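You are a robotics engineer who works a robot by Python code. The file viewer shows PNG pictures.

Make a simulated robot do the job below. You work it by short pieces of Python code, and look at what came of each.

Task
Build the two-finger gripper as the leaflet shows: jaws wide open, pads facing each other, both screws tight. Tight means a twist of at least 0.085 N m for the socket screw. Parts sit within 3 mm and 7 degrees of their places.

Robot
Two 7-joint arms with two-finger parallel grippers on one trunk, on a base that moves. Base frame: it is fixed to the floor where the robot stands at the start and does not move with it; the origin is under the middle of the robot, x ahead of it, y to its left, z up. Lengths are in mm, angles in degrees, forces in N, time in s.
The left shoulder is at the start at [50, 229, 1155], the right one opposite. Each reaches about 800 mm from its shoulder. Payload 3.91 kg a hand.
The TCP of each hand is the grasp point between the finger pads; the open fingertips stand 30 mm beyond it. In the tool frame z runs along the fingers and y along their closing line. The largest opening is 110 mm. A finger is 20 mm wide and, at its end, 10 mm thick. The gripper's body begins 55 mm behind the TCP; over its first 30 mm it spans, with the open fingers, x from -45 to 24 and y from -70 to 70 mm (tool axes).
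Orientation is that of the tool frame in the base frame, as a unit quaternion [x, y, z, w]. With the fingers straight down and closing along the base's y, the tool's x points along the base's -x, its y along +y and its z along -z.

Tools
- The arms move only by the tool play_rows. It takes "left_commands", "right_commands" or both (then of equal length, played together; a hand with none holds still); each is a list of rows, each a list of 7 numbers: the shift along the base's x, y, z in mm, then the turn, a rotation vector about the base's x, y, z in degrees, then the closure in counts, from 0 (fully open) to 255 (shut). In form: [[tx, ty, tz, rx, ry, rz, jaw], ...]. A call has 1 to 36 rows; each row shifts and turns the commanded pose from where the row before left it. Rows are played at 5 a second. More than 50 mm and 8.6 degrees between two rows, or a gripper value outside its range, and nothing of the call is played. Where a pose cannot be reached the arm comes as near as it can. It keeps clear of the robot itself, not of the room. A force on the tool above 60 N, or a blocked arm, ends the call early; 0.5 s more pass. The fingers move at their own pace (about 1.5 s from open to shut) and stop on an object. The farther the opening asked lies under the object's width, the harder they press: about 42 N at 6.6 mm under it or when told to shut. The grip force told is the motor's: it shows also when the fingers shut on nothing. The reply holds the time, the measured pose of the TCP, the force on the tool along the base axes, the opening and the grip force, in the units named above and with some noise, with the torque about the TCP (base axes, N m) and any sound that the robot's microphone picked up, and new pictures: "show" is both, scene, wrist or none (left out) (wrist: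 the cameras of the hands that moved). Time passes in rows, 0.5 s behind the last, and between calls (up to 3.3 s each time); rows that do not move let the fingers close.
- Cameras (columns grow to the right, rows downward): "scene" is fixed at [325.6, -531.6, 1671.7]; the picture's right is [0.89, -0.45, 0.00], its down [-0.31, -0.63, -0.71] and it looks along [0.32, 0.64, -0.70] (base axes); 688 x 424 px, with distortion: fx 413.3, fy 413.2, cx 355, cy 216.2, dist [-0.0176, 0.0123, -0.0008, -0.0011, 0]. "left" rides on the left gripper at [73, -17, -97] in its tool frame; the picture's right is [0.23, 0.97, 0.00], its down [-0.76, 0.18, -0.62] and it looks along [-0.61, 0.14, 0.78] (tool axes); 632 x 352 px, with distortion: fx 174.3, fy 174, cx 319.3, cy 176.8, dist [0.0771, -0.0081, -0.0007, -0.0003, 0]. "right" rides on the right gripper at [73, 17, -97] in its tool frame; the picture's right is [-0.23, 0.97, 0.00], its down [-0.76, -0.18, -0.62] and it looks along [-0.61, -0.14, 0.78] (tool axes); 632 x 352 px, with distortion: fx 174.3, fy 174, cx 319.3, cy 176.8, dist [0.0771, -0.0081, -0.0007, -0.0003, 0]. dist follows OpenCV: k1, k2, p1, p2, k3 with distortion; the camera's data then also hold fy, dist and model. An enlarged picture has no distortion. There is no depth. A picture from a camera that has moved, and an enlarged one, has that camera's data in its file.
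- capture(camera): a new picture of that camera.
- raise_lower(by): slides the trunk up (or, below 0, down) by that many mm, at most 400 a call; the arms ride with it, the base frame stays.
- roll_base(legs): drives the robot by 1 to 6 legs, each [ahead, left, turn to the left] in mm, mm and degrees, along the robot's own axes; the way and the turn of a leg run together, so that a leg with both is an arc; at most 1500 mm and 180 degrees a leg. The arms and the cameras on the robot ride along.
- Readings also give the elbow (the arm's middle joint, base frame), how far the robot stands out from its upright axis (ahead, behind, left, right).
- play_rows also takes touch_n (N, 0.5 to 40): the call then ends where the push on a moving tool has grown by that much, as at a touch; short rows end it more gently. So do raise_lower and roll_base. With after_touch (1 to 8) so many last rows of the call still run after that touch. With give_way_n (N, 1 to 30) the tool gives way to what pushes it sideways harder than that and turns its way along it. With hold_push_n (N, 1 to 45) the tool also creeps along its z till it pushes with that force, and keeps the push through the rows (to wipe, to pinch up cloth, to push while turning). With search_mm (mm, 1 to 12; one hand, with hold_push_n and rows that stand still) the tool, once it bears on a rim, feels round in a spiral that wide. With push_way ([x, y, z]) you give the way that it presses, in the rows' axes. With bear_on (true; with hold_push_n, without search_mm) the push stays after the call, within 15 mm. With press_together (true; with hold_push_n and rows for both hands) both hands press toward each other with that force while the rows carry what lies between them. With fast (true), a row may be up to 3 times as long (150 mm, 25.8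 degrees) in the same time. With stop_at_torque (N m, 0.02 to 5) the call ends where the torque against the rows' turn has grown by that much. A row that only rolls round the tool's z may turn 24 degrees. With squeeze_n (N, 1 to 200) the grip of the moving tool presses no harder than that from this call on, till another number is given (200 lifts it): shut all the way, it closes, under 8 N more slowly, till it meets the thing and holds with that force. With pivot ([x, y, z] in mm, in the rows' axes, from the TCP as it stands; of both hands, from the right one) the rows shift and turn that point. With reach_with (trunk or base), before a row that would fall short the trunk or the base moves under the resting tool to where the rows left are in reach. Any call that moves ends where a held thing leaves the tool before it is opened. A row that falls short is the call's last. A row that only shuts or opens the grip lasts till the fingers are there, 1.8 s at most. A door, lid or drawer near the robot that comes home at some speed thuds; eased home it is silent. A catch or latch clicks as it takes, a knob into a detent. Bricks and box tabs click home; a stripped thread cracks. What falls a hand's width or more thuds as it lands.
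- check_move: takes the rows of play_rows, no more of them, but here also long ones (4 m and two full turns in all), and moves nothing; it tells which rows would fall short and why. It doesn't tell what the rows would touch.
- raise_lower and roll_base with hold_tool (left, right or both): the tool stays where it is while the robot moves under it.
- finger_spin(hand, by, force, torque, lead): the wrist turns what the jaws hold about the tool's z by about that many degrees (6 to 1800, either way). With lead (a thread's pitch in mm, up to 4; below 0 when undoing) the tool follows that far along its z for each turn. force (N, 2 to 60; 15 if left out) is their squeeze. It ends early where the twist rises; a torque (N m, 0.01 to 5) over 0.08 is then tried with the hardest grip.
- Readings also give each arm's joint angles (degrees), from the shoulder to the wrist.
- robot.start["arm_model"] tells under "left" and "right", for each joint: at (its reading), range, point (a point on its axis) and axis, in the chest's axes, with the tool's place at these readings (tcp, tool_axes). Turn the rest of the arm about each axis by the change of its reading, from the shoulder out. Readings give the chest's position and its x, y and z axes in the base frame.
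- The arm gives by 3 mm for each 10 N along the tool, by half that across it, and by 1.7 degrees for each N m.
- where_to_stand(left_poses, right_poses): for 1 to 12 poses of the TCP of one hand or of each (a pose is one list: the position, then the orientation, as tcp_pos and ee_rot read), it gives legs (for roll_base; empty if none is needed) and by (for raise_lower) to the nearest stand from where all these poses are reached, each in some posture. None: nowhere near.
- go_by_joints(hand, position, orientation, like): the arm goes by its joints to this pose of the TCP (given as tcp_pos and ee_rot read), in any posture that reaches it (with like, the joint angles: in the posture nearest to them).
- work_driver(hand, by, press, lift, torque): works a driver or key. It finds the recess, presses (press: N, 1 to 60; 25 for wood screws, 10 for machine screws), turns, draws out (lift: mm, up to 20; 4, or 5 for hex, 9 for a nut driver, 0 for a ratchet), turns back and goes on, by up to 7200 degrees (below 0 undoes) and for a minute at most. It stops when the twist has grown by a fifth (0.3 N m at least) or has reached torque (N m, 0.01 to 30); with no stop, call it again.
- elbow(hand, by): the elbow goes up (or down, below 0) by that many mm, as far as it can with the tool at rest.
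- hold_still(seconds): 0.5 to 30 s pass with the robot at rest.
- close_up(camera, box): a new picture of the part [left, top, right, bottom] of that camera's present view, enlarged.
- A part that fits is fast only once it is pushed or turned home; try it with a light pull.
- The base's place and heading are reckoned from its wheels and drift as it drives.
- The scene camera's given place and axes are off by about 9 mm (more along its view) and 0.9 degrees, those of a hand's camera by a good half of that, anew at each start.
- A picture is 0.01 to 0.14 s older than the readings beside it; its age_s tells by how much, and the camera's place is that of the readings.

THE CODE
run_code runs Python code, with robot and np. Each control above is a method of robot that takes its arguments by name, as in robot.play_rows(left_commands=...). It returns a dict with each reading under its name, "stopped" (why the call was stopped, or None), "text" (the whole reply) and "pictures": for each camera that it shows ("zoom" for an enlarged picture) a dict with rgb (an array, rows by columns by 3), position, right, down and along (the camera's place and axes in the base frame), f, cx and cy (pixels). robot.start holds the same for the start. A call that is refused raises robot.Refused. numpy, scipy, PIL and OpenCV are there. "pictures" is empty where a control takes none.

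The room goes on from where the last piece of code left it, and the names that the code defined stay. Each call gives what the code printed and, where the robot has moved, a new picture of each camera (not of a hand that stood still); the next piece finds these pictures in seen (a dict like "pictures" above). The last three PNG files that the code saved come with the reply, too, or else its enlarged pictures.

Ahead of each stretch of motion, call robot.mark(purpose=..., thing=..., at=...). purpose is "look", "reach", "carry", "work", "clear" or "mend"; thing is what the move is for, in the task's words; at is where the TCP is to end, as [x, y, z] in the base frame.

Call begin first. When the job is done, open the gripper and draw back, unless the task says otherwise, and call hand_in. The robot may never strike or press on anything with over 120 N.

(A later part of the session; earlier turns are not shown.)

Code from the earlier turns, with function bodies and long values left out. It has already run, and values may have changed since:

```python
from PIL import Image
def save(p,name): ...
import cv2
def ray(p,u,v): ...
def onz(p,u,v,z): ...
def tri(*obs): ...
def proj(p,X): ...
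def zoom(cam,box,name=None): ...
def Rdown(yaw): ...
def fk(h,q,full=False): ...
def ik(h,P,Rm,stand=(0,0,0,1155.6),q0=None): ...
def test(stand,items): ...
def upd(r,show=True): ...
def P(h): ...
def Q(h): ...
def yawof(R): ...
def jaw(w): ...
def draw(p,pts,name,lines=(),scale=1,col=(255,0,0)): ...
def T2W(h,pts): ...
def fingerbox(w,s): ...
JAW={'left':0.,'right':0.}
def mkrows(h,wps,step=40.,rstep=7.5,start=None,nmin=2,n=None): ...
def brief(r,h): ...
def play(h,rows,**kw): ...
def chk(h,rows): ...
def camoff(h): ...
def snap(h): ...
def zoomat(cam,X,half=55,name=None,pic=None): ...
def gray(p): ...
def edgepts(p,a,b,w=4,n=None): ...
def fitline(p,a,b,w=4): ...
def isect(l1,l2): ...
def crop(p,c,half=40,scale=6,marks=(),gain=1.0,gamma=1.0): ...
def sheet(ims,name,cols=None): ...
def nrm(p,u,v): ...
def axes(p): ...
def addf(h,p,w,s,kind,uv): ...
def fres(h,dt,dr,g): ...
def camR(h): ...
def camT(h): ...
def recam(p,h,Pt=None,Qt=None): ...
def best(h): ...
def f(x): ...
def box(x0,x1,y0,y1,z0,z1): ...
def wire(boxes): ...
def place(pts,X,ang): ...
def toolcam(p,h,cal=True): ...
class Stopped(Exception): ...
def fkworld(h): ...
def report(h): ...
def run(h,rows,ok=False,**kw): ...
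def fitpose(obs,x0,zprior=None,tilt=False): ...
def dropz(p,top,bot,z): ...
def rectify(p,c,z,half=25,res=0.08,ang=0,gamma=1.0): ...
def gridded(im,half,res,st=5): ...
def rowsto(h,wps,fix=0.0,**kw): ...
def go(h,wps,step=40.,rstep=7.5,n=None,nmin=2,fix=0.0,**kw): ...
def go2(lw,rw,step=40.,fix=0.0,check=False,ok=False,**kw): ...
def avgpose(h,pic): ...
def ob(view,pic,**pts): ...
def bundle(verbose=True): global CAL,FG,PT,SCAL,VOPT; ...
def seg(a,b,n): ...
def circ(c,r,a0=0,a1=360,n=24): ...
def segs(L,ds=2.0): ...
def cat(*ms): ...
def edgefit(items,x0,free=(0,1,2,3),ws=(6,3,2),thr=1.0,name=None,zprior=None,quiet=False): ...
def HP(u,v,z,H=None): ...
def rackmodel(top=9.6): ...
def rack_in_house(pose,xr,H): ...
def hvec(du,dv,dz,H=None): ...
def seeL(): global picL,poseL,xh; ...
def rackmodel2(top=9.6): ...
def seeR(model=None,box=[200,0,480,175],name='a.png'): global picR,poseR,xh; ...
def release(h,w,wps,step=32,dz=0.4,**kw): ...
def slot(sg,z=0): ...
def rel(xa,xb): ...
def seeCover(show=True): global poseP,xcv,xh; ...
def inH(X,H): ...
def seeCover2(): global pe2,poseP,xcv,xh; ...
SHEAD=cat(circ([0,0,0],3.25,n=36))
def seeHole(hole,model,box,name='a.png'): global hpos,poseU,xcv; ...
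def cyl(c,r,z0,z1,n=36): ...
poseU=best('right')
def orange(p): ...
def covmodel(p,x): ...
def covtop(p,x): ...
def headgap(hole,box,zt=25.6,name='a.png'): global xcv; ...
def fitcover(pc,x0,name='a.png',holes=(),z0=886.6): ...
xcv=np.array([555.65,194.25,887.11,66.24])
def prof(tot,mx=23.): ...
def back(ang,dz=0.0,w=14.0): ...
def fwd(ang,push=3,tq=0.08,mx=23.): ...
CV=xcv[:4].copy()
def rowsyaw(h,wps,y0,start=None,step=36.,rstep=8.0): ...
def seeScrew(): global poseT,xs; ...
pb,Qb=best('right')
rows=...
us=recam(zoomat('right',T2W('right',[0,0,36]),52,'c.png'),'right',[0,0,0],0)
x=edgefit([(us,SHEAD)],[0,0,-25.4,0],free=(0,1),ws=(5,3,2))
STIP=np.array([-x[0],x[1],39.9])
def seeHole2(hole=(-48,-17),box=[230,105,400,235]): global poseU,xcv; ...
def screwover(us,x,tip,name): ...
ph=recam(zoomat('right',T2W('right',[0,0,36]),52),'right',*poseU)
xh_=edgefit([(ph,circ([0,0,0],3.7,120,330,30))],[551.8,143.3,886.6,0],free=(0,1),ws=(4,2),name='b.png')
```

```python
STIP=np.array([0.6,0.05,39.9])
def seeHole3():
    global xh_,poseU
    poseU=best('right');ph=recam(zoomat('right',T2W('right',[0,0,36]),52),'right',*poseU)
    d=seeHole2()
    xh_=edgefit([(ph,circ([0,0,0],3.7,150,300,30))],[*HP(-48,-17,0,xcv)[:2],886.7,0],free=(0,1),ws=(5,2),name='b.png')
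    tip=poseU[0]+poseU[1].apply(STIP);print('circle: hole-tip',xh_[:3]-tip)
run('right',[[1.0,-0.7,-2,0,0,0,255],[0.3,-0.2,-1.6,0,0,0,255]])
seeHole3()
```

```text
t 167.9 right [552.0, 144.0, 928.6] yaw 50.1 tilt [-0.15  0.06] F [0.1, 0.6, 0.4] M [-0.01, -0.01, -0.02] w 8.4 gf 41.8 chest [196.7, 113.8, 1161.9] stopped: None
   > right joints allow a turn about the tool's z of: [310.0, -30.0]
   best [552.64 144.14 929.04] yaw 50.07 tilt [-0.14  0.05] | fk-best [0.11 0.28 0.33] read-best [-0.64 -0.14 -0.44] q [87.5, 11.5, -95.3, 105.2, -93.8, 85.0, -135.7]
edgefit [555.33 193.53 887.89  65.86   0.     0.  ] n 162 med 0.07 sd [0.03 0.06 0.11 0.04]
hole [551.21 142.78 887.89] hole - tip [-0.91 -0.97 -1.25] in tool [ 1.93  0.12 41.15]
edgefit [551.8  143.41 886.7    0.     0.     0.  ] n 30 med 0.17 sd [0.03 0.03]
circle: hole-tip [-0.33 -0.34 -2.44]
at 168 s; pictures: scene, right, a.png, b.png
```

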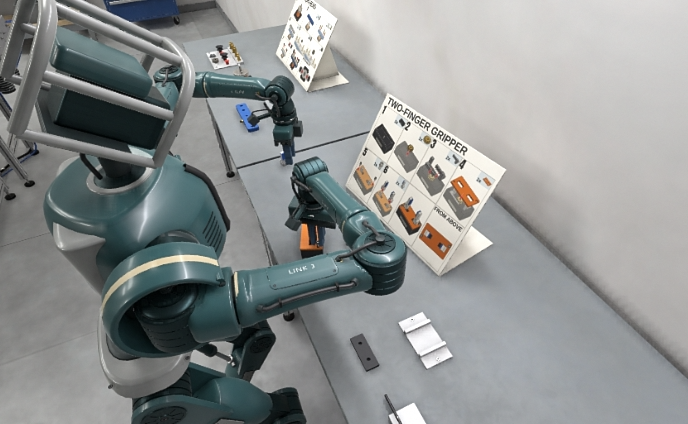

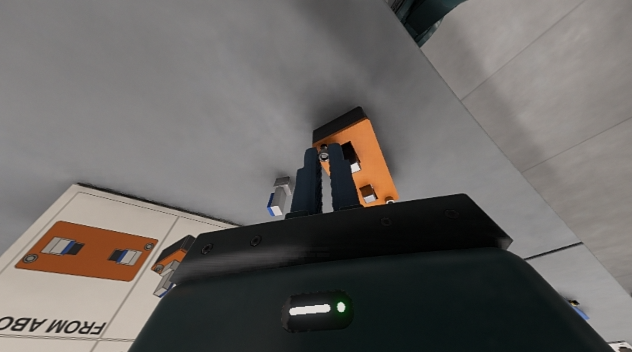

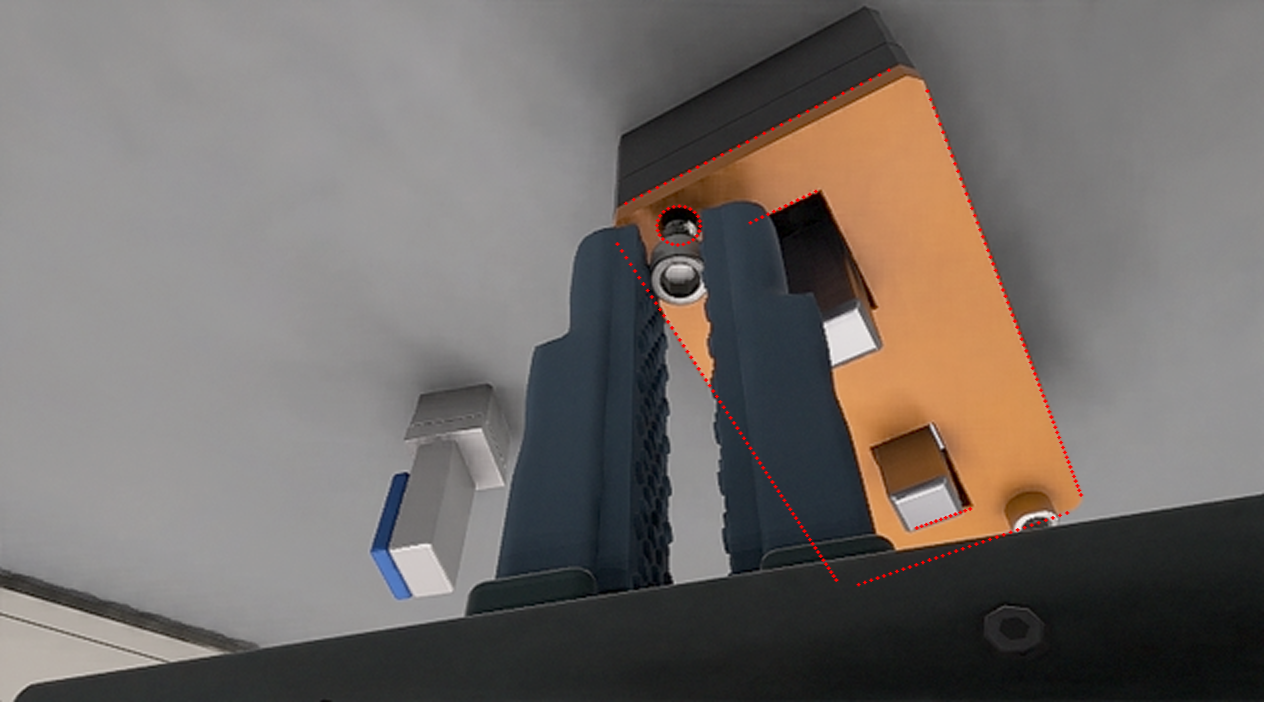

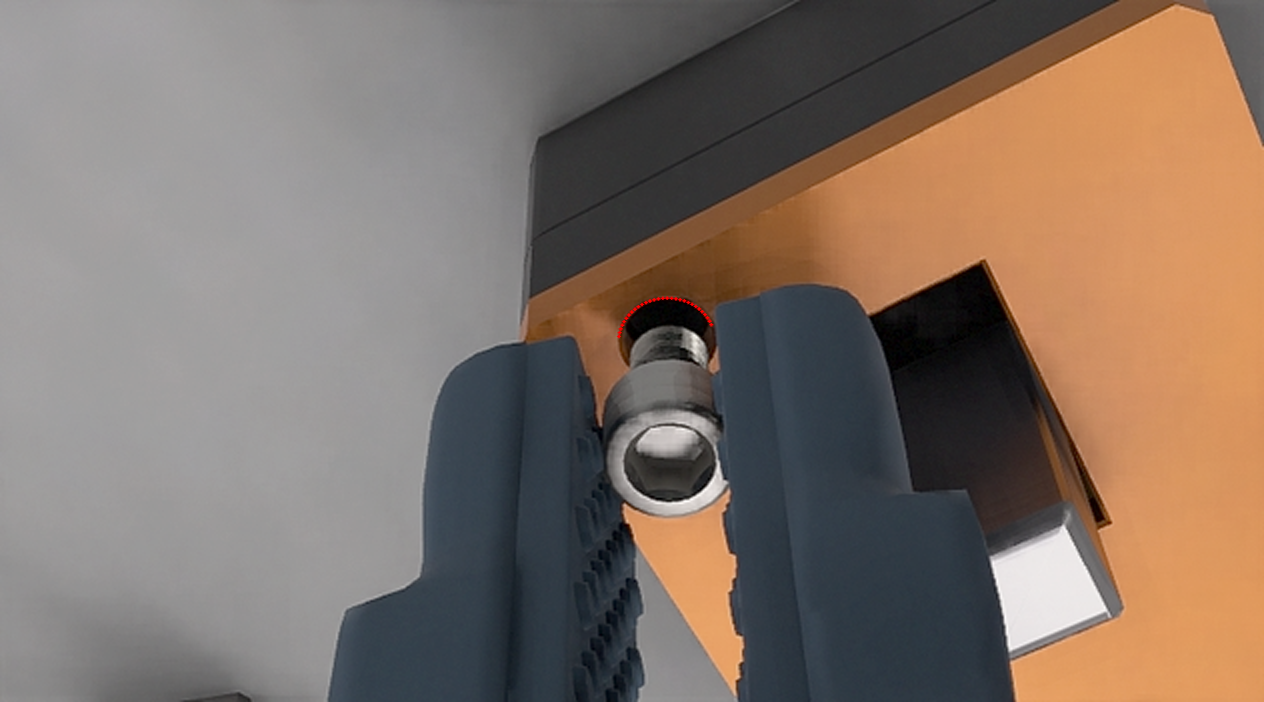

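```python
run('right',[[-0.2,-0.25,-1.0,0,0,0,255]]+[[0,0,-1.3,0,0,0,255]]*7,ok=True,touch_n=4)
d=seeHole2();X_s=zoomat('right',T2W('right',[0,0,36]),52,'b.png')
```

```text
t 170.0 right [553.2, 142.6, 921.5] yaw 50.1 tilt [-0.06 -0.15] F [-0.9, -2.3, 0.2] M [-0.11, -0.03, 0.0] w 8.4 gf 41.1 chest [196.6, 113.7, 1161.9] stopped: stopped in row 8 (right hand): the force on the tool changed by as much as was asked; the commanded pose now lies on the row's line, as far along as the tool got
   > right joints allow a turn about the tool's z of: [310.0, -30.0]
   > stopped in row 8 (right hand): the force on the tool changed by as much as was asked; the commanded pose now lies on the row's line, as far along as the tool got
   best [552.68 142.46 922.22] yaw 50.08 tilt [-0.16 -0.17] | fk-best [-0.45  0.24  0.11] read-best [ 0.52  0.14 -0.72] q [86.9, 11.6, -96.0, 105.2, -94.5, 84.6, -135.7]
edgefit [555.52 192.17 886.43  66.71   0.     0.  ] n 161 med 0.06 sd [0.03 0.08 0.17 0.04]
hole [552.16 141.36 886.43] hole - tip [ 0.02 -0.56  4.12] in tool [ 1.03 -0.32 35.79]
at 170 s; pictures: scene, right, a.png, b.png
```

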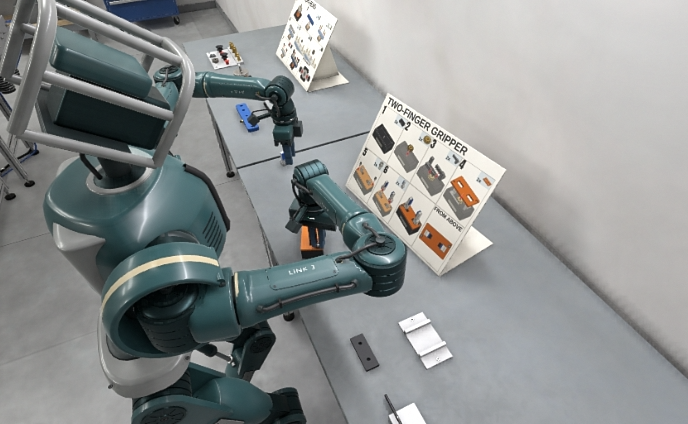

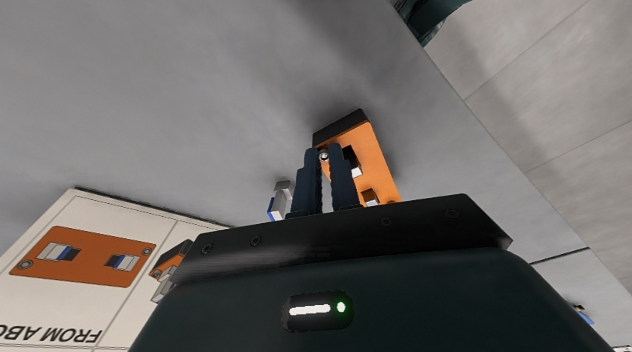

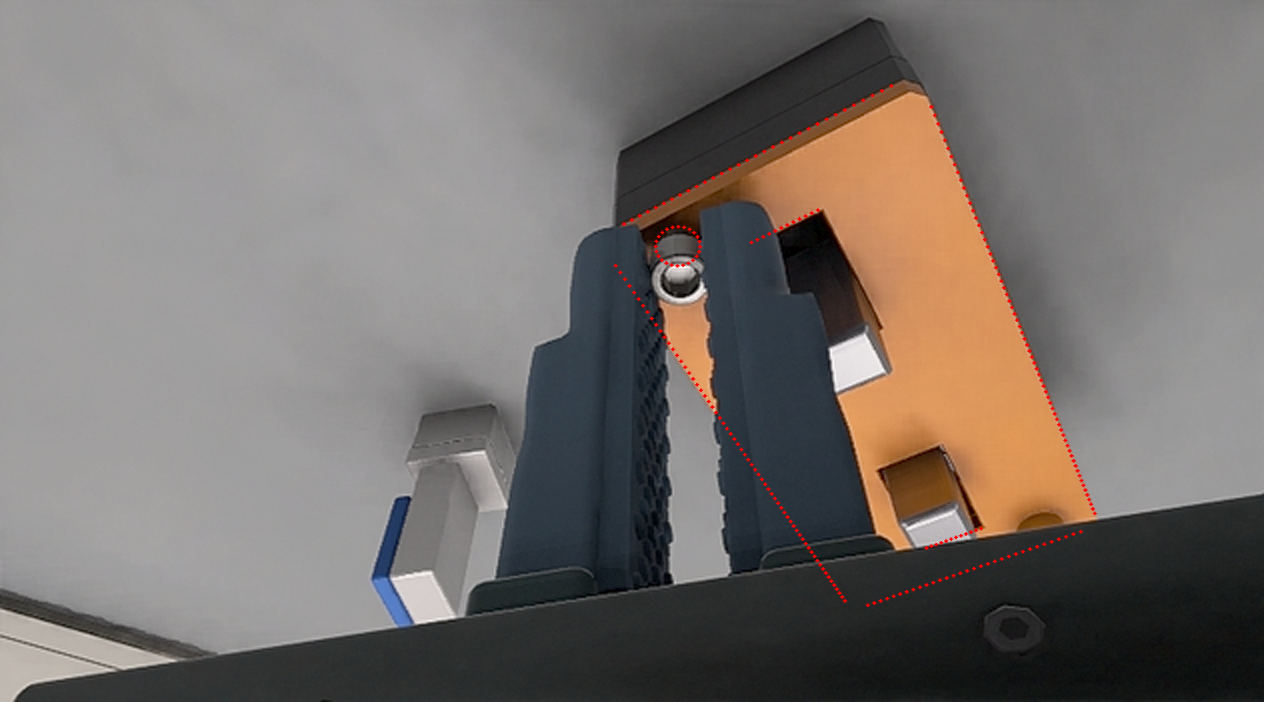

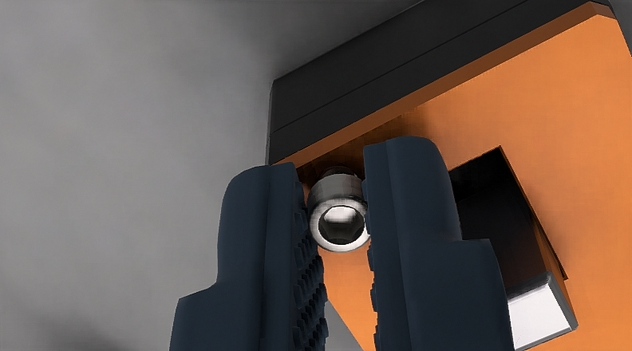

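```python
robot.mark(purpose='work',thing='second screw',at=[552.5,142.3,918])
BOX2=[230,105,400,235];BOX2e=[150,30,400,190]
def headgap2(box=BOX2,zt=25.4,hole=(-48,-17),name=None):
    global xcv
    pose=best('right');pc=recam(zoom('right',box),'right',*pose)
    xcv=fitcover(pc,xcv,name)
    M=cat(covmodel(pc,xcv),segs([([sg*42.6,-6,0],[sg*42.6,6,0]) for sg in (1,-1)],1.0))
    xcv=edgefit([(pc,M)],[*xcv[:2],886.5,xcv[3]],free=(0,1,3),ws=(3,2),quiet=True)
    hp=HP(*hole,xcv[2],xcv);ht=pose[1].inv().apply(hp-pose[0])
    ps=recam(zoomat('right',T2W('right',[0,0,30]),52),'right',[0,0,0],0)
    x=edgefit([(ps,SHEAD)],[-ht[0],ht[1],-zt,0],free=(1,2),ws=(6,3,2),name='b.png',quiet=True)
    print('hole in tool',ht,'head top in tool',x[:3],'gap under head %.2f'%(ht[2]+x[2]-6),'housing',xcv[:4]);return ht,x
for k in range(2):
    r=fwd(275,push=4)
    if r['stopped']: break
    ht,x=headgap2([120,20,400,200],name='a.png')
    back(275,dz=0.9)
    ht,x=headgap2()
    if abs(xcv[3]-66)>4 or np.abs(ht[:2]).max()>1.8: break
```

```text
t 173.6 right [553.6, 144.2, 921.0] yaw 135.0 tilt [-0.17  0.19] F [1.4, 2.2, 4.7] M [0.11, -0.08, 0.02] w 8.4 gf 42.4 chest [196.6, 113.9, 1161.9] stopped: None
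   > right joints allow a turn about the tool's z of: [40.0, -310.0]
   best [552.99 144.58 921.83] yaw 134.92 tilt [-0.18  0.23] | fk-best [-0.3   0.26  0.26] read-best [ 0.61 -0.38 -0.83] q [74.9, 11.5, -84.2, 105.0, -103.5, 96.1, 137.5]
edgefit [557.51 194.25 887.73  67.28   0.     0.  ] n 94 med 0.05 sd [0.11 0.18 0.38 0.06]
hole in tool [ 1.53 -0.64 35.33] head top in tool [ -1.53  -0.93 -25.94] gap under head 3.38 housing [557.27 194.93 886.5   67.28]
t 177.5 right [552.8, 143.1, 919.3] yaw 50.2 tilt [0.1  0.05] F [-0.6, 0.5, 0.7] M [-0.01, 0.0, -0.03] w 14.3 gf 0.0 chest [196.7, 113.8, 1161.9] stopped: None
   > right joints allow a turn about the tool's z of: [310.0, -30.0]
   best [552.76 143.23 920.51] yaw 50.23 tilt [0.1  0.13] | fk-best [0.13 0.13 0.77] read-best [ 0.04 -0.13 -1.21] q [86.6, 11.7, -95.9, 105.3, -95.1, 84.4, -135.8]
edgefit [556.38 193.97 887.07  67.33   0.     0.  ] n 143 med 0.04 sd [0.03 0.06 0.11 0.04]
hole in tool [-0.59 -0.6  34.01] head top in tool [  0.59  -0.2  -23.64] gap under head 4.38 housing [556.47 194.22 886.5   67.34]
t 181.7 right [553.1, 143.6, 919.5] yaw 134.7 tilt [ 0.12 -0.3 ] F [0.7, -1.1, 3.4] M [-0.05, 0.04, -0.02] w 8.6 gf 42.3 chest [196.7, 113.8, 1161.9] stopped: None
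   > right joints allow a turn about the tool's z of: [40.0, -310.0]
   best [553.05 143.87 920.39] yaw 134.73 tilt [ 0.01 -0.32] | fk-best [-0.1  -0.28  0.18] read-best [ 0.05 -0.27 -0.89] q [73.9, 11.3, -83.5, 104.9, -104.5, 97.4, 137.5]
edgefit [557.1  194.51 887.84  66.75   0.     0.  ] n 86 med 0.04 sd [0.1  0.18 0.34 0.06]
hole in tool [-0.21 -0.8  33.88] head top in tool [  0.21  -0.48 -25.82] gap under head 2.06 housing [556.81 195.2  886.5   66.74]
t 185.3 right [553.3, 143.3, 919.1] yaw 50.3 tilt [-0.21 -0.1 ] F [0.0, 0.0, 0.4] M [0.03, 0.05, -0.01] w 13.7 gf 0.1 chest [196.7, 113.8, 1161.9] stopped: None
   > right joints allow a turn about the tool's z of: [310.0, -30.0]
   best [553.63 142.94 919.57] yaw 50.26 tilt [-0.14 -0.07] | fk-best [-0.14 -0.29  0.52] read-best [-0.33  0.36 -0.47] q [86.3, 11.7, -95.8, 105.0, -95.1, 84.7, -136.1]
edgefit [557.03 194.65 885.05  66.86   0.     0.  ] n 113 med 0.03 sd [0.04 0.13 0.28 0.04]
hole in tool [-0.3   0.08 33.07] head top in tool [  0.3    0.5  -23.51] gap under head 3.56 housing [556.89 194.   886.5   66.87]
at 185 s; pictures: scene, right, a.png, b.png
```

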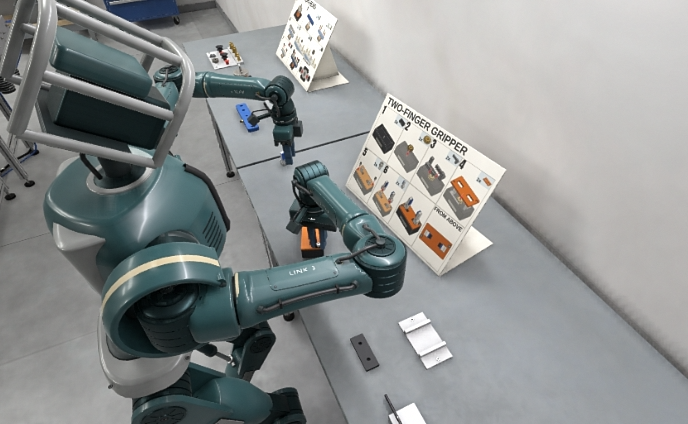

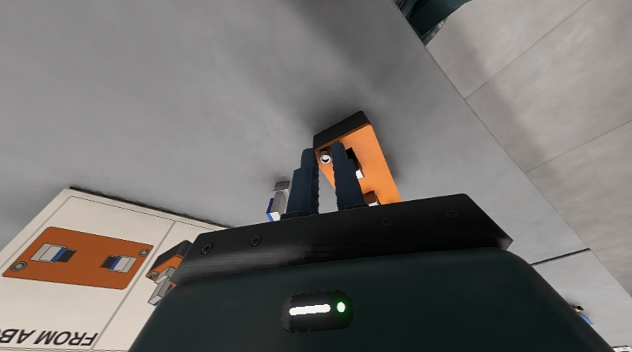

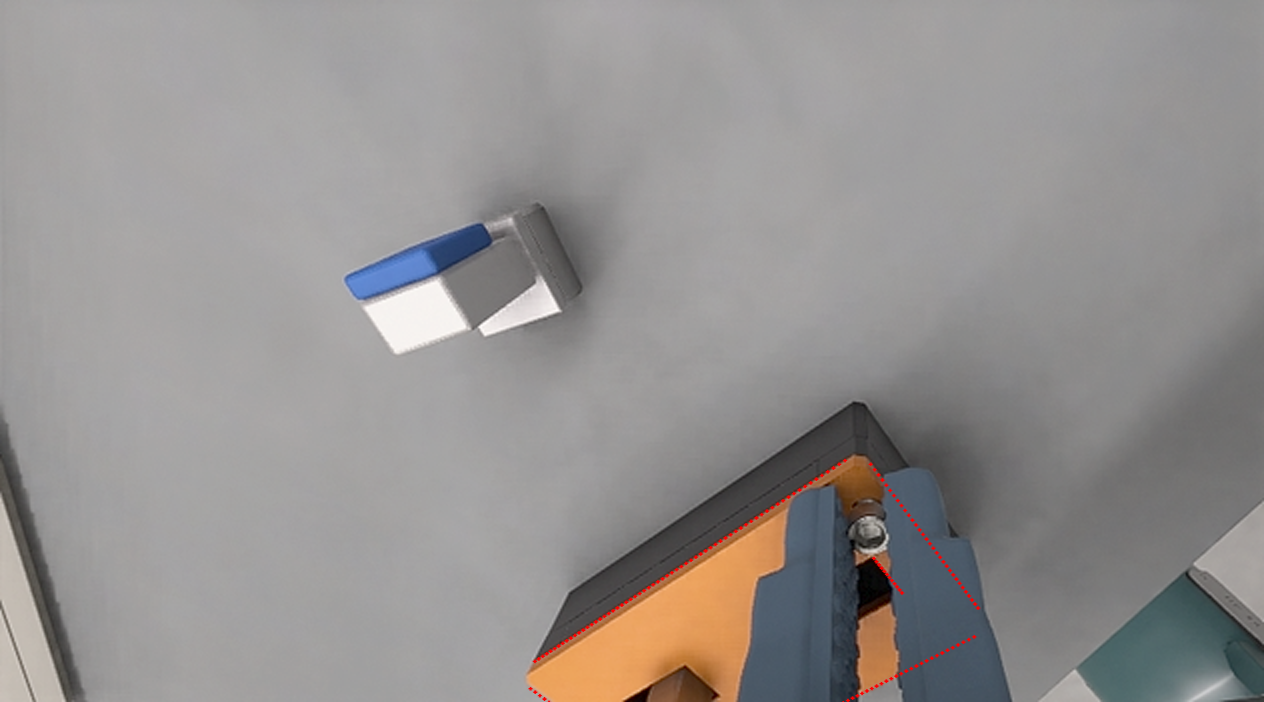

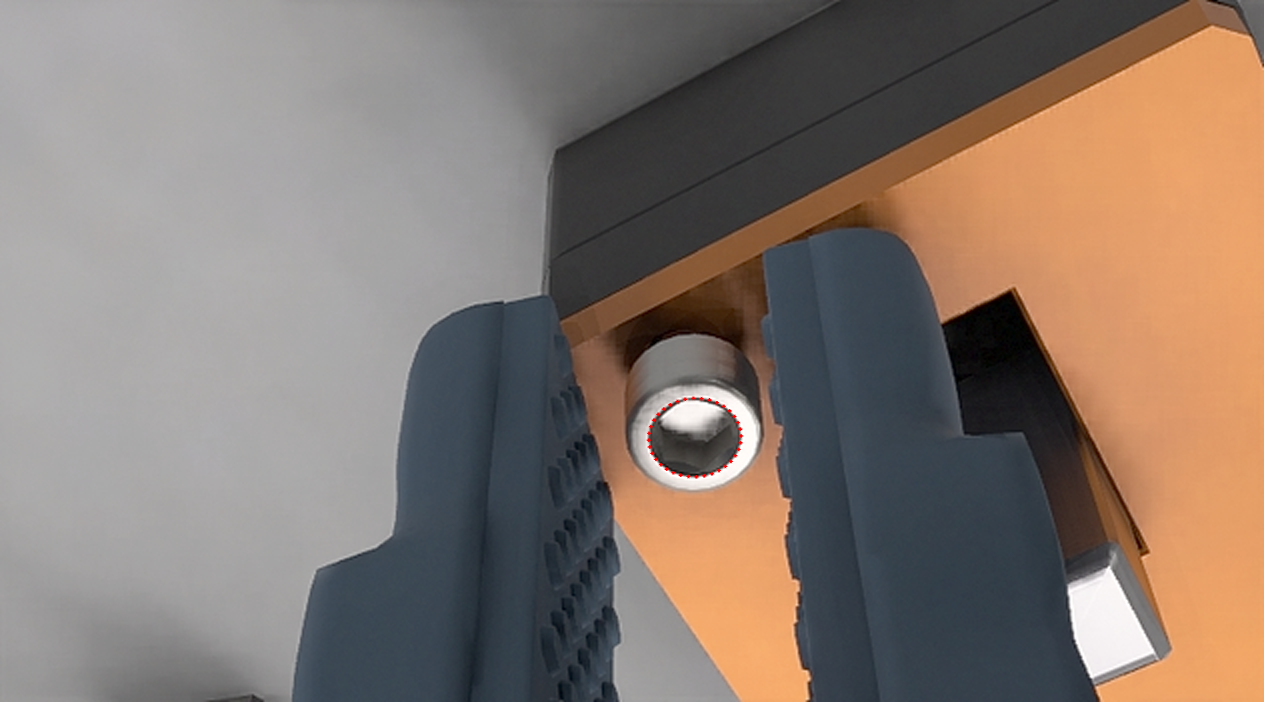

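```python
def fwd(ang,push=3,tq=0.08,mx=23.,dz=0):
    rows=([[0,0,dz,0,0,0,JAW['right']]] if dz else [])+[[0,0,0,0,0,0,255]]+[[0,0,0,0,0,-float(t),255] for t in prof(ang,mx)]
    if push: return run('right',rows,ok=True,hold_push_n=push,stop_at_torque=tq)
    return run('right',rows,ok=True,stop_at_torque=tq)
for k in range(3):
    r=fwd(275,push=0,dz=1.8 if k==0 else 0)
    if r['stopped']: break
    back(275,dz=float(np.clip(-0.76+(25.5+x[2])*(0 if k==0 else 1),-1.2,0.5)))
    ht,x=headgap2(zt=25.3)
    if abs(xcv[3]-66.8)>4 or np.abs(ht[:2]).max()>1.8: break
```

```text
t 189.5 right [552.5, 143.5, 921.1] yaw 135.1 tilt [-0.03 -0.36] F [-0.3, 0.0, -1.3] M [-0.1, 0.02, 0.0] w 8.4 gf 41.8 chest [196.9, 113.9, 1161.8] stopped: None
   > right joints allow a turn about the tool's z of: [40.0, -310.0]
   best [552.44 143.82 921.74] yaw 135.14 tilt [-0.08 -0.34] | fk-best [-0.14  0.05 -0.07] read-best [ 0.06 -0.32 -0.64] q [74.4, 11.3, -83.8, 105.0, -104.0, 97.1, 137.3]
t 194.0 right [552.0, 143.1, 921.0] yaw 49.8 tilt [0.11 0.3 ] F [-0.6, 0.8, -0.1] M [-0.01, -0.01, -0.02] w 14.3 gf 0.0 chest [196.7, 113.8, 1161.9] stopped: None
   > right joints allow a turn about the tool's z of: [310.0, -30.0]
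   best [551.96 142.82 921.15] yaw 49.85 tilt [0.11 0.29] | fk-best [-0.01  0.11  0.25] read-best [ 0.04  0.28 -0.15] q [86.2, 11.9, -95.5, 105.6, -95.4, 84.7, -135.3]
edgefit [556.76 194.99 885.51  66.4    0.     0.  ] n 118 med 0.04 sd [0.04 0.1  0.21 0.04]
hole in tool [-1.21 -0.28 34.65] head top in tool [  1.21  -0.19 -25.5 ] gap under head 3.15 housing [556.65 194.53 886.5   66.41]
t 197.5 right [553.9, 143.4, 920.0] yaw 135.0 tilt [ 0.02 -0.26] F [0.4, -1.4, 0.0] M [-0.02, 0.07, -0.02] w 8.8 gf 41.7 chest [196.8, 113.7, 1162.3] stopped: None
   > right joints allow a turn about the tool's z of: [40.0, -310.0]
   best [553.44 142.81 919.89] yaw 134.98 tilt [-0.02 -0.21] | fk-best [-0.54  0.11  0.46] read-best [0.46 0.59 0.11] q [74.3, 11.6, -84.0, 105.1, -104.2, 96.7, 137.3]
t 201.4 right [553.2, 143.7, 919.9] yaw 50.4 tilt [-0.26  0.01] F [-0.3, 0.2, -0.4] M [-0.01, 0.0, 0.01] w 13.4 gf 0.1 chest [196.7, 113.9, 1162.3] stopped: None
   > right joints allow a turn about the tool's z of: [310.0, -30.0]
   best [552.33 143.74 919.88] yaw 50.41 tilt [-0.29 -0.04] | fk-best [-0.29 -0.16  0.1 ] read-best [ 0.87 -0.04  0.02] q [86.5, 11.5, -96.1, 105.0, -94.8, 84.4, -136.1]
edgefit [556.71 193.59 887.36  65.88   0.     0.  ] n 136 med 0.04 sd [0.03 0.06 0.11 0.04]
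hole in tool [ 0.   -0.77 33.38] head top in tool [ -0.    -0.67 -25.16] gap under head 2.22 housing [556.83 193.98 886.5   65.9 ]
t 204.9 right [553.9, 142.7, 919.7] yaw 135.1 tilt [0. 0.] F [-0.8, -0.5, -0.2] M [0.06, -0.04, -0.03] w 8.2 gf 42.2 chest [196.7, 113.8, 1162.4] stopped: None
   > right joints allow a turn about the tool's z of: [40.0, -310.0]
   best [553.1  143.07 919.72] yaw 135.12 tilt [-0.13  0.08] | fk-best [-0.35  0.28  0.08] read-best [ 0.8  -0.37 -0.02] q [74.3, 11.7, -84.1, 105.1, -104.1, 96.3, 137.1]
t 208.6 right [551.7, 142.6, 919.4] yaw 50.4 tilt [0.16 0.2 ] F [0.8, 0.5, 0.2] M [0.02, 0.0, 0.0] w 14.4 gf 0.1 chest [196.7, 113.8, 1162.3] stopped: None
   > right joints allow a turn about the tool's z of: [310.0, -30.0]
   best [552.24 143.4  920.05] yaw 50.49 tilt [0.12 0.27] | fk-best [0.03 0.28 0.05] read-best [-0.54 -0.8  -0.65] q [86.5, 11.7, -96.1, 105.4, -95.3, 84.1, -135.9]
edgefit [557.19 192.94 888.1   66.32   0.     0.  ] n 140 med 0.04 sd [0.03 0.06 0.11 0.04]
hole in tool [-0.38 -1.52 33.55] head top in tool [  0.38  -1.69 -25.72] gap under head 1.82 housing [557.41 193.67 886.5   66.34]
at 209 s; pictures: scene, b.png
```

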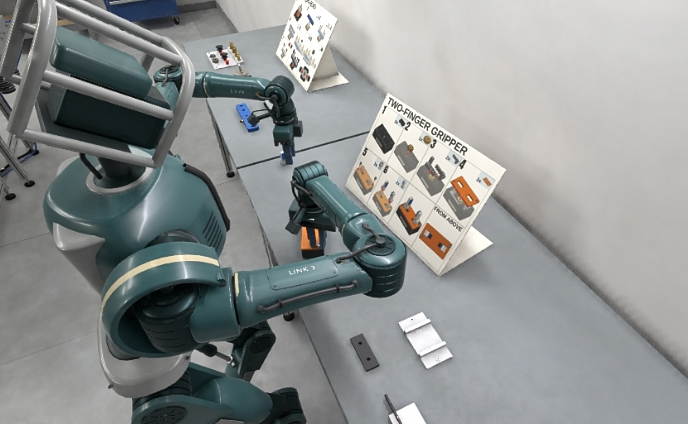

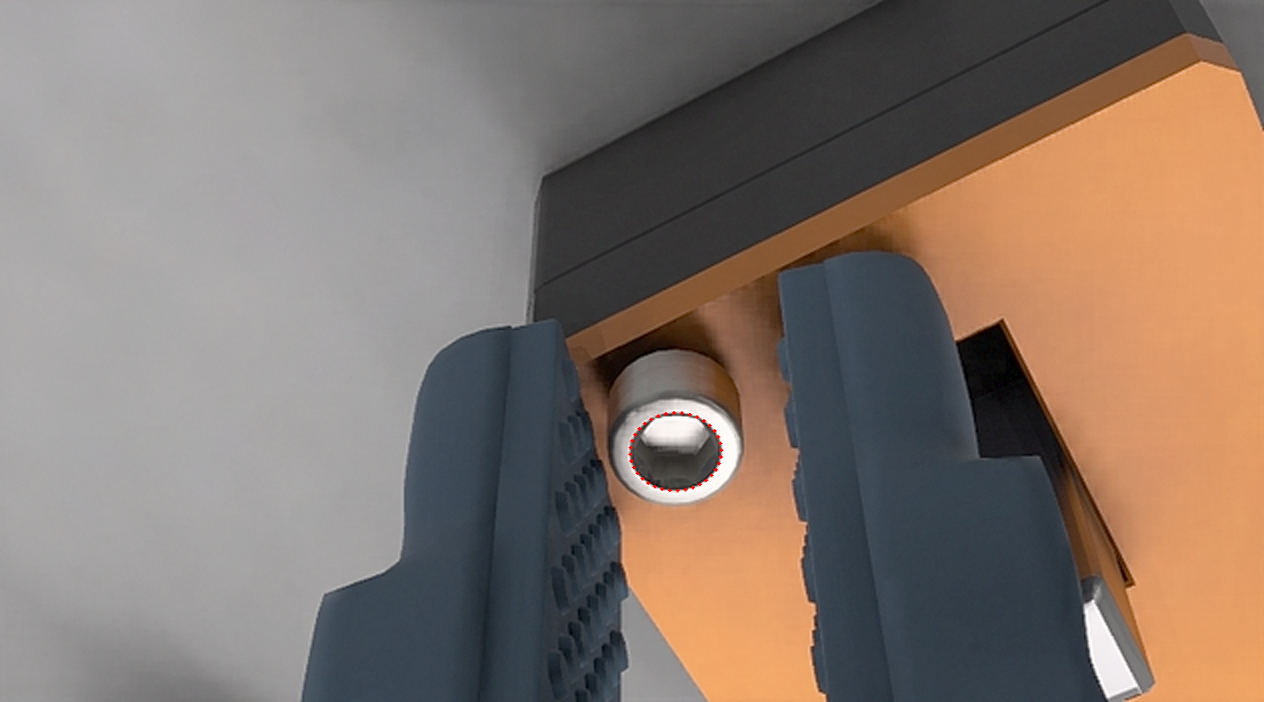

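```python
rows=[[0.5,-0.4,0,0,0,0,jaw(14)],[0,0,0,0,0,0,255]]+[[0,0,0,0,0,-float(t),255] for t in prof(275)]
r=run('right',rows,ok=True,stop_at_torque=0.07)
if not r['stopped']:
    back(275,dz=-0.6)
    ht,x=headgap2(zt=25.5)
Y_l=zoomat('left',HP(-48,-17,890,xcv),52,'a.png');Y_sc=zoom('scene',[290,215,340,265],'c.png')
```

```text
t 212.1 right [552.5, 143.2, 917.6] yaw 135.1 tilt [ 0.11 -0.04] F [-0.9, 0.3, 0.5] M [0.01, 0.02, 0.03] w 8.4 gf 42.1 chest [197.0, 113.9, 1164.0] stopped: None
   > right joints allow a turn about the tool's z of: [40.0, -310.0]
   best [553.51 142.73 918.11] yaw 134.99 tilt [ 0.03 -0.01] | fk-best [ 0.08 -0.02  0.39] read-best [-1.01  0.47 -0.51] q [74.3, 11.8, -84.6, 105.0, -104.4, 95.9, 137.2]
t 215.8 right [552.8, 143.2, 917.1] yaw 50.4 tilt [0.1  0.05] F [-0.1, -0.3, -0.1] M [-0.02, 0.04, 0.01] w 13.6 gf 0.0 chest [197.0, 113.8, 1164.0] stopped: None
   > right joints allow a turn about the tool's z of: [310.0, -30.0]
   best [553.32 142.77 917.76] yaw 50.33 tilt [0.03 0.06] | fk-best [ 0.3  -0.23  0.05] read-best [-0.52  0.43 -0.66] q [86.5, 11.7, -96.8, 105.0, -95.3, 83.6, -136.1]
edgefit [556.89 193.   886.98  66.31   0.     0.  ] n 138 med 0.04 sd [0.03 0.06 0.11 0.04]
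hole in tool [ 0.33 -0.19 31.26] head top in tool [ -0.33  -0.1  -24.49] gap under head 0.77 housing [556.97 193.22 886.5   66.33]
at 216 s; pictures: scene, b.png, a.png, c.png
```

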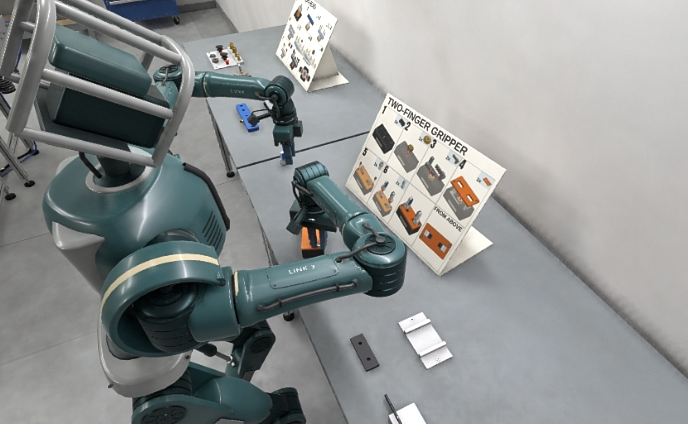

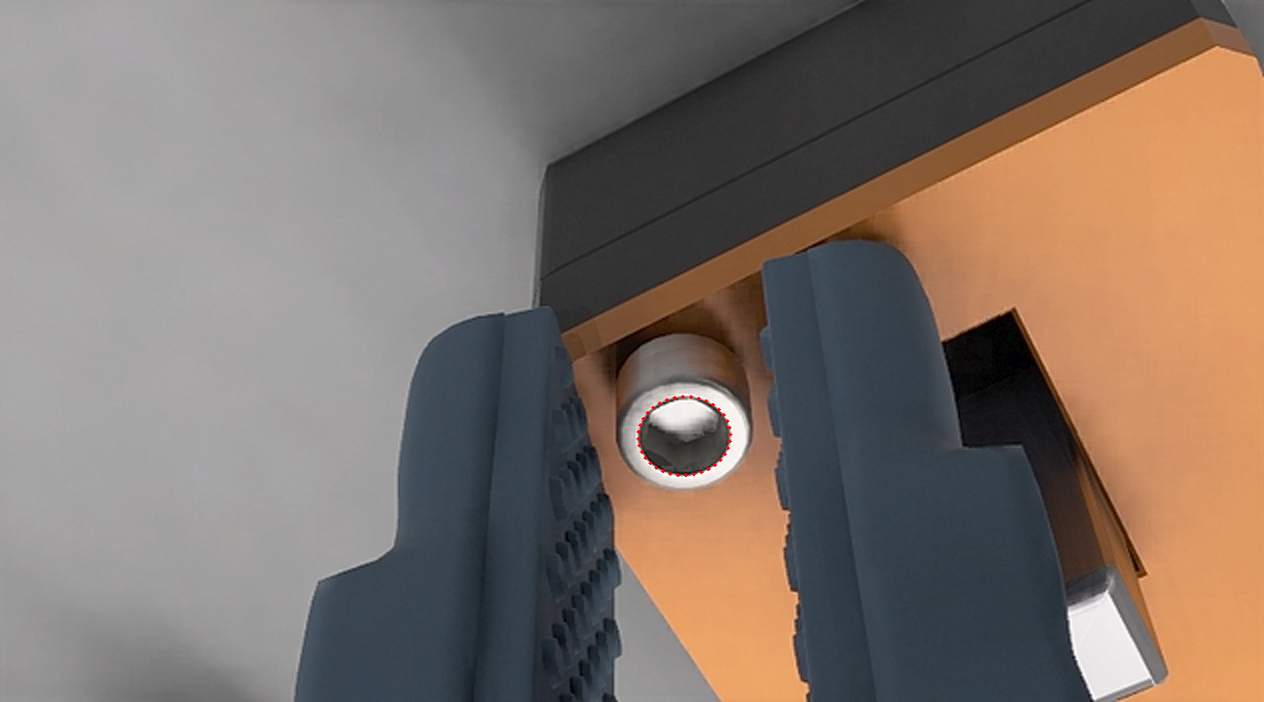

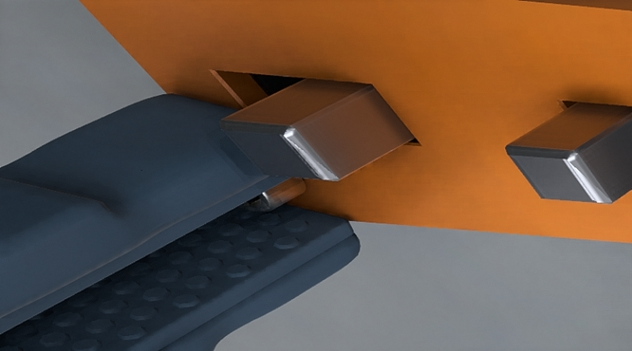

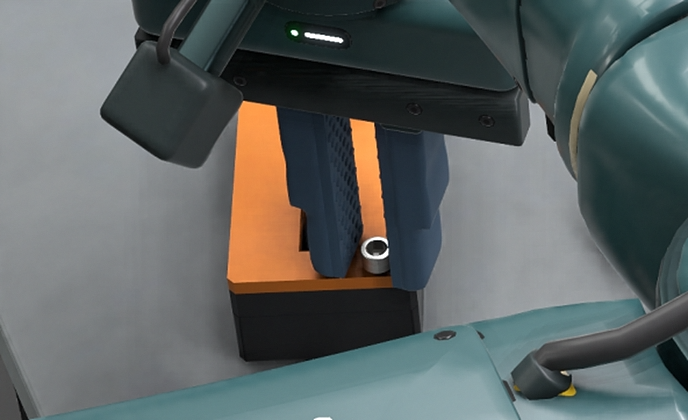

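```python
run('right',[[0,0,1.7,0,0,0,jaw(13)],[0,0,0,0,0,0,255],[0,0,0,0,0,0,255]])
z0=best('right')[0][2];y0=yawof(best('right')[1])
rows=[[0,0,0,0,0,0,255]]+[[0,0,0,0,0,-8,255]]*34
r=run('right',rows,ok=True,hold_push_n=15,stop_at_torque=0.12)
pose=best('right');print('turned',(y0-yawof(pose[1]))%360,'dz',pose[0][2]-z0)
Y_l=zoomat('left',HP(0,0,885,xcv),90,'a.png');Y_s=zoomat('right',T2W('right',[0,0,30]),52,'b.png')
```

```text
t 216.6 right [553.7, 143.2, 920.1] yaw 50.3 tilt [0.1  0.05] F [-1.0, 0.4, -1.2] M [-0.01, 0.05, 0.0] w 8.5 gf 41.7 chest [197.0, 113.8, 1164.0] stopped: None
   > right joints allow a turn about the tool's z of: [310.0, -30.0]
   best [553.52 143.11 920.22] yaw 50.31 tilt [0.12 0.13] | fk-best [ 0.31 -0.11 -0.2 ] read-best [ 0.18  0.09 -0.12] q [86.7, 11.7, -96.6, 105.1, -95.2, 83.7, -136.0]
t 225.6 right [554.5, 143.7, 917.9] yaw -162.9 tilt [ 0.36 -0.06] F [0.9, 0.4, 0.2] M [0.01, 0.05, -0.04] w 8.1 gf 42.6 chest [197.1, 113.9, 1163.7] stopped: stopped in row 29 (right hand): the torque grew by the amount asked; the commanded pose is now the measured one
   > right joints allow a turn about the tool's z of: [100.0, -250.0]
   > stopped in row 29 (right hand): the torque grew by the amount asked; the commanded pose is now the measured one
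   best [554.57 143.17 917.76] yaw -162.90 tilt [ 0.26 -0.15] | fk-best [-0.14 -0.1   0.25] read-best [-0.07  0.53  0.14] q [76.8, 11.8, -87.1, 104.8, -102.7, 93.6, 75.6]
turned 213.20615723576455 dz -2.454265593533364
at 226 s; pictures: scene, right, a.png, b.png
```

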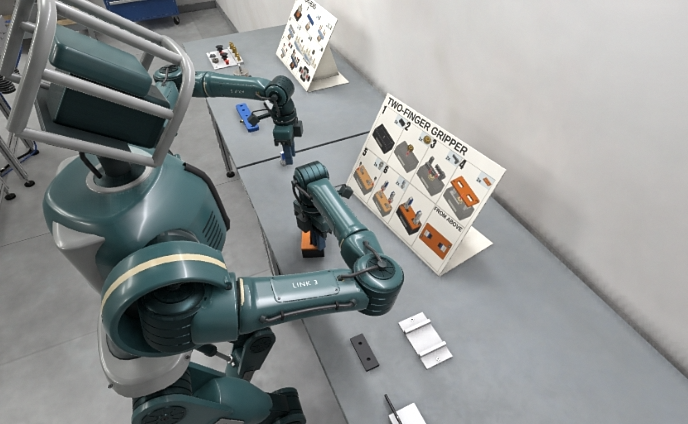

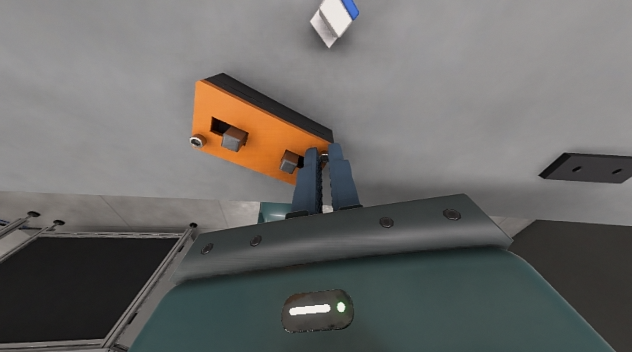

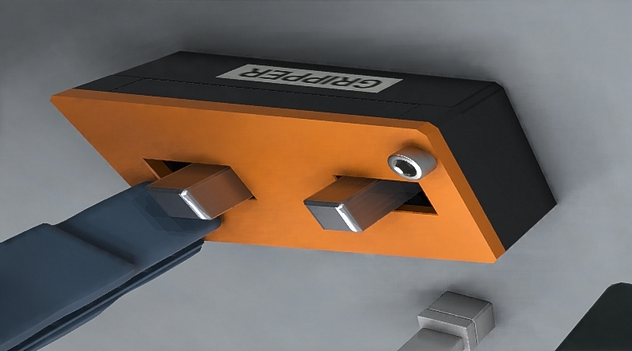

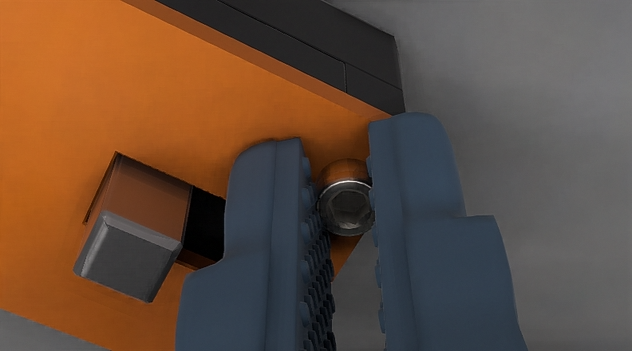

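```python
back(80,dz=1.7)
BOXm=[150,60,420,230]
def state(hole):
    pose=best('right');pc=recam(zoom('right',[170,30,470,215]),'right',*pose)
    global xcv
    xcv=fitcover(pc,xcv,'a.png');hp=HP(*hole,xcv[2],xcv);ht=pose[1].inv().apply(hp-pose[0])
    ps=recam(zoomat('right',T2W('right',[0,0,30]),52),'right',[0,0,0],0)
    x=edgefit([(ps,SHEAD)],[-ht[0],ht[1],-(ht[2]-6),0],free=(1,2),ws=(6,3,2),name='b.png',quiet=True)
    print('hole in tool',ht,'tcp-886.5 %.2f'%(pose[0][2]-886.5),'head',x[:3],'gap %.2f'%(ht[2]+x[2]-6),'housing',xcv[:4]);return ht,x
ht,x=state((-48,-17))
```

```text
t 227.7 right [554.2, 142.1, 918.6] yaw -82.6 tilt [ 0.5  -0.13] F [0.6, 0.2, 0.2] M [0.02, -0.01, -0.02] w 14.3 gf 0.2 chest [197.0, 113.8, 1164.0] stopped: None
   > right joints allow a turn about the tool's z of: [180.0, -170.0]
   best [554.65 142.41 918.99] yaw -82.62 tilt [ 0.41 -0.07] | fk-best [-0.03  0.2   0.24] read-best [-0.45 -0.31 -0.39] q [81.2, 12.0, -91.3, 105.0, -99.5, 89.3, -3.8]
edgefit [558.08 193.95 887.43  66.33   0.     0.  ] n 137 med 0.06 sd [0.04 0.09 0.1  0.05]
hole in tool [ 0.85 -0.39 31.55] tcp-886.5 32.49 head [ -0.85  -0.39 -25.19] gap 0.36 housing [558.08 193.95 887.43  66.33]
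at 228 s; pictures: scene, right, a.png, b.png
```

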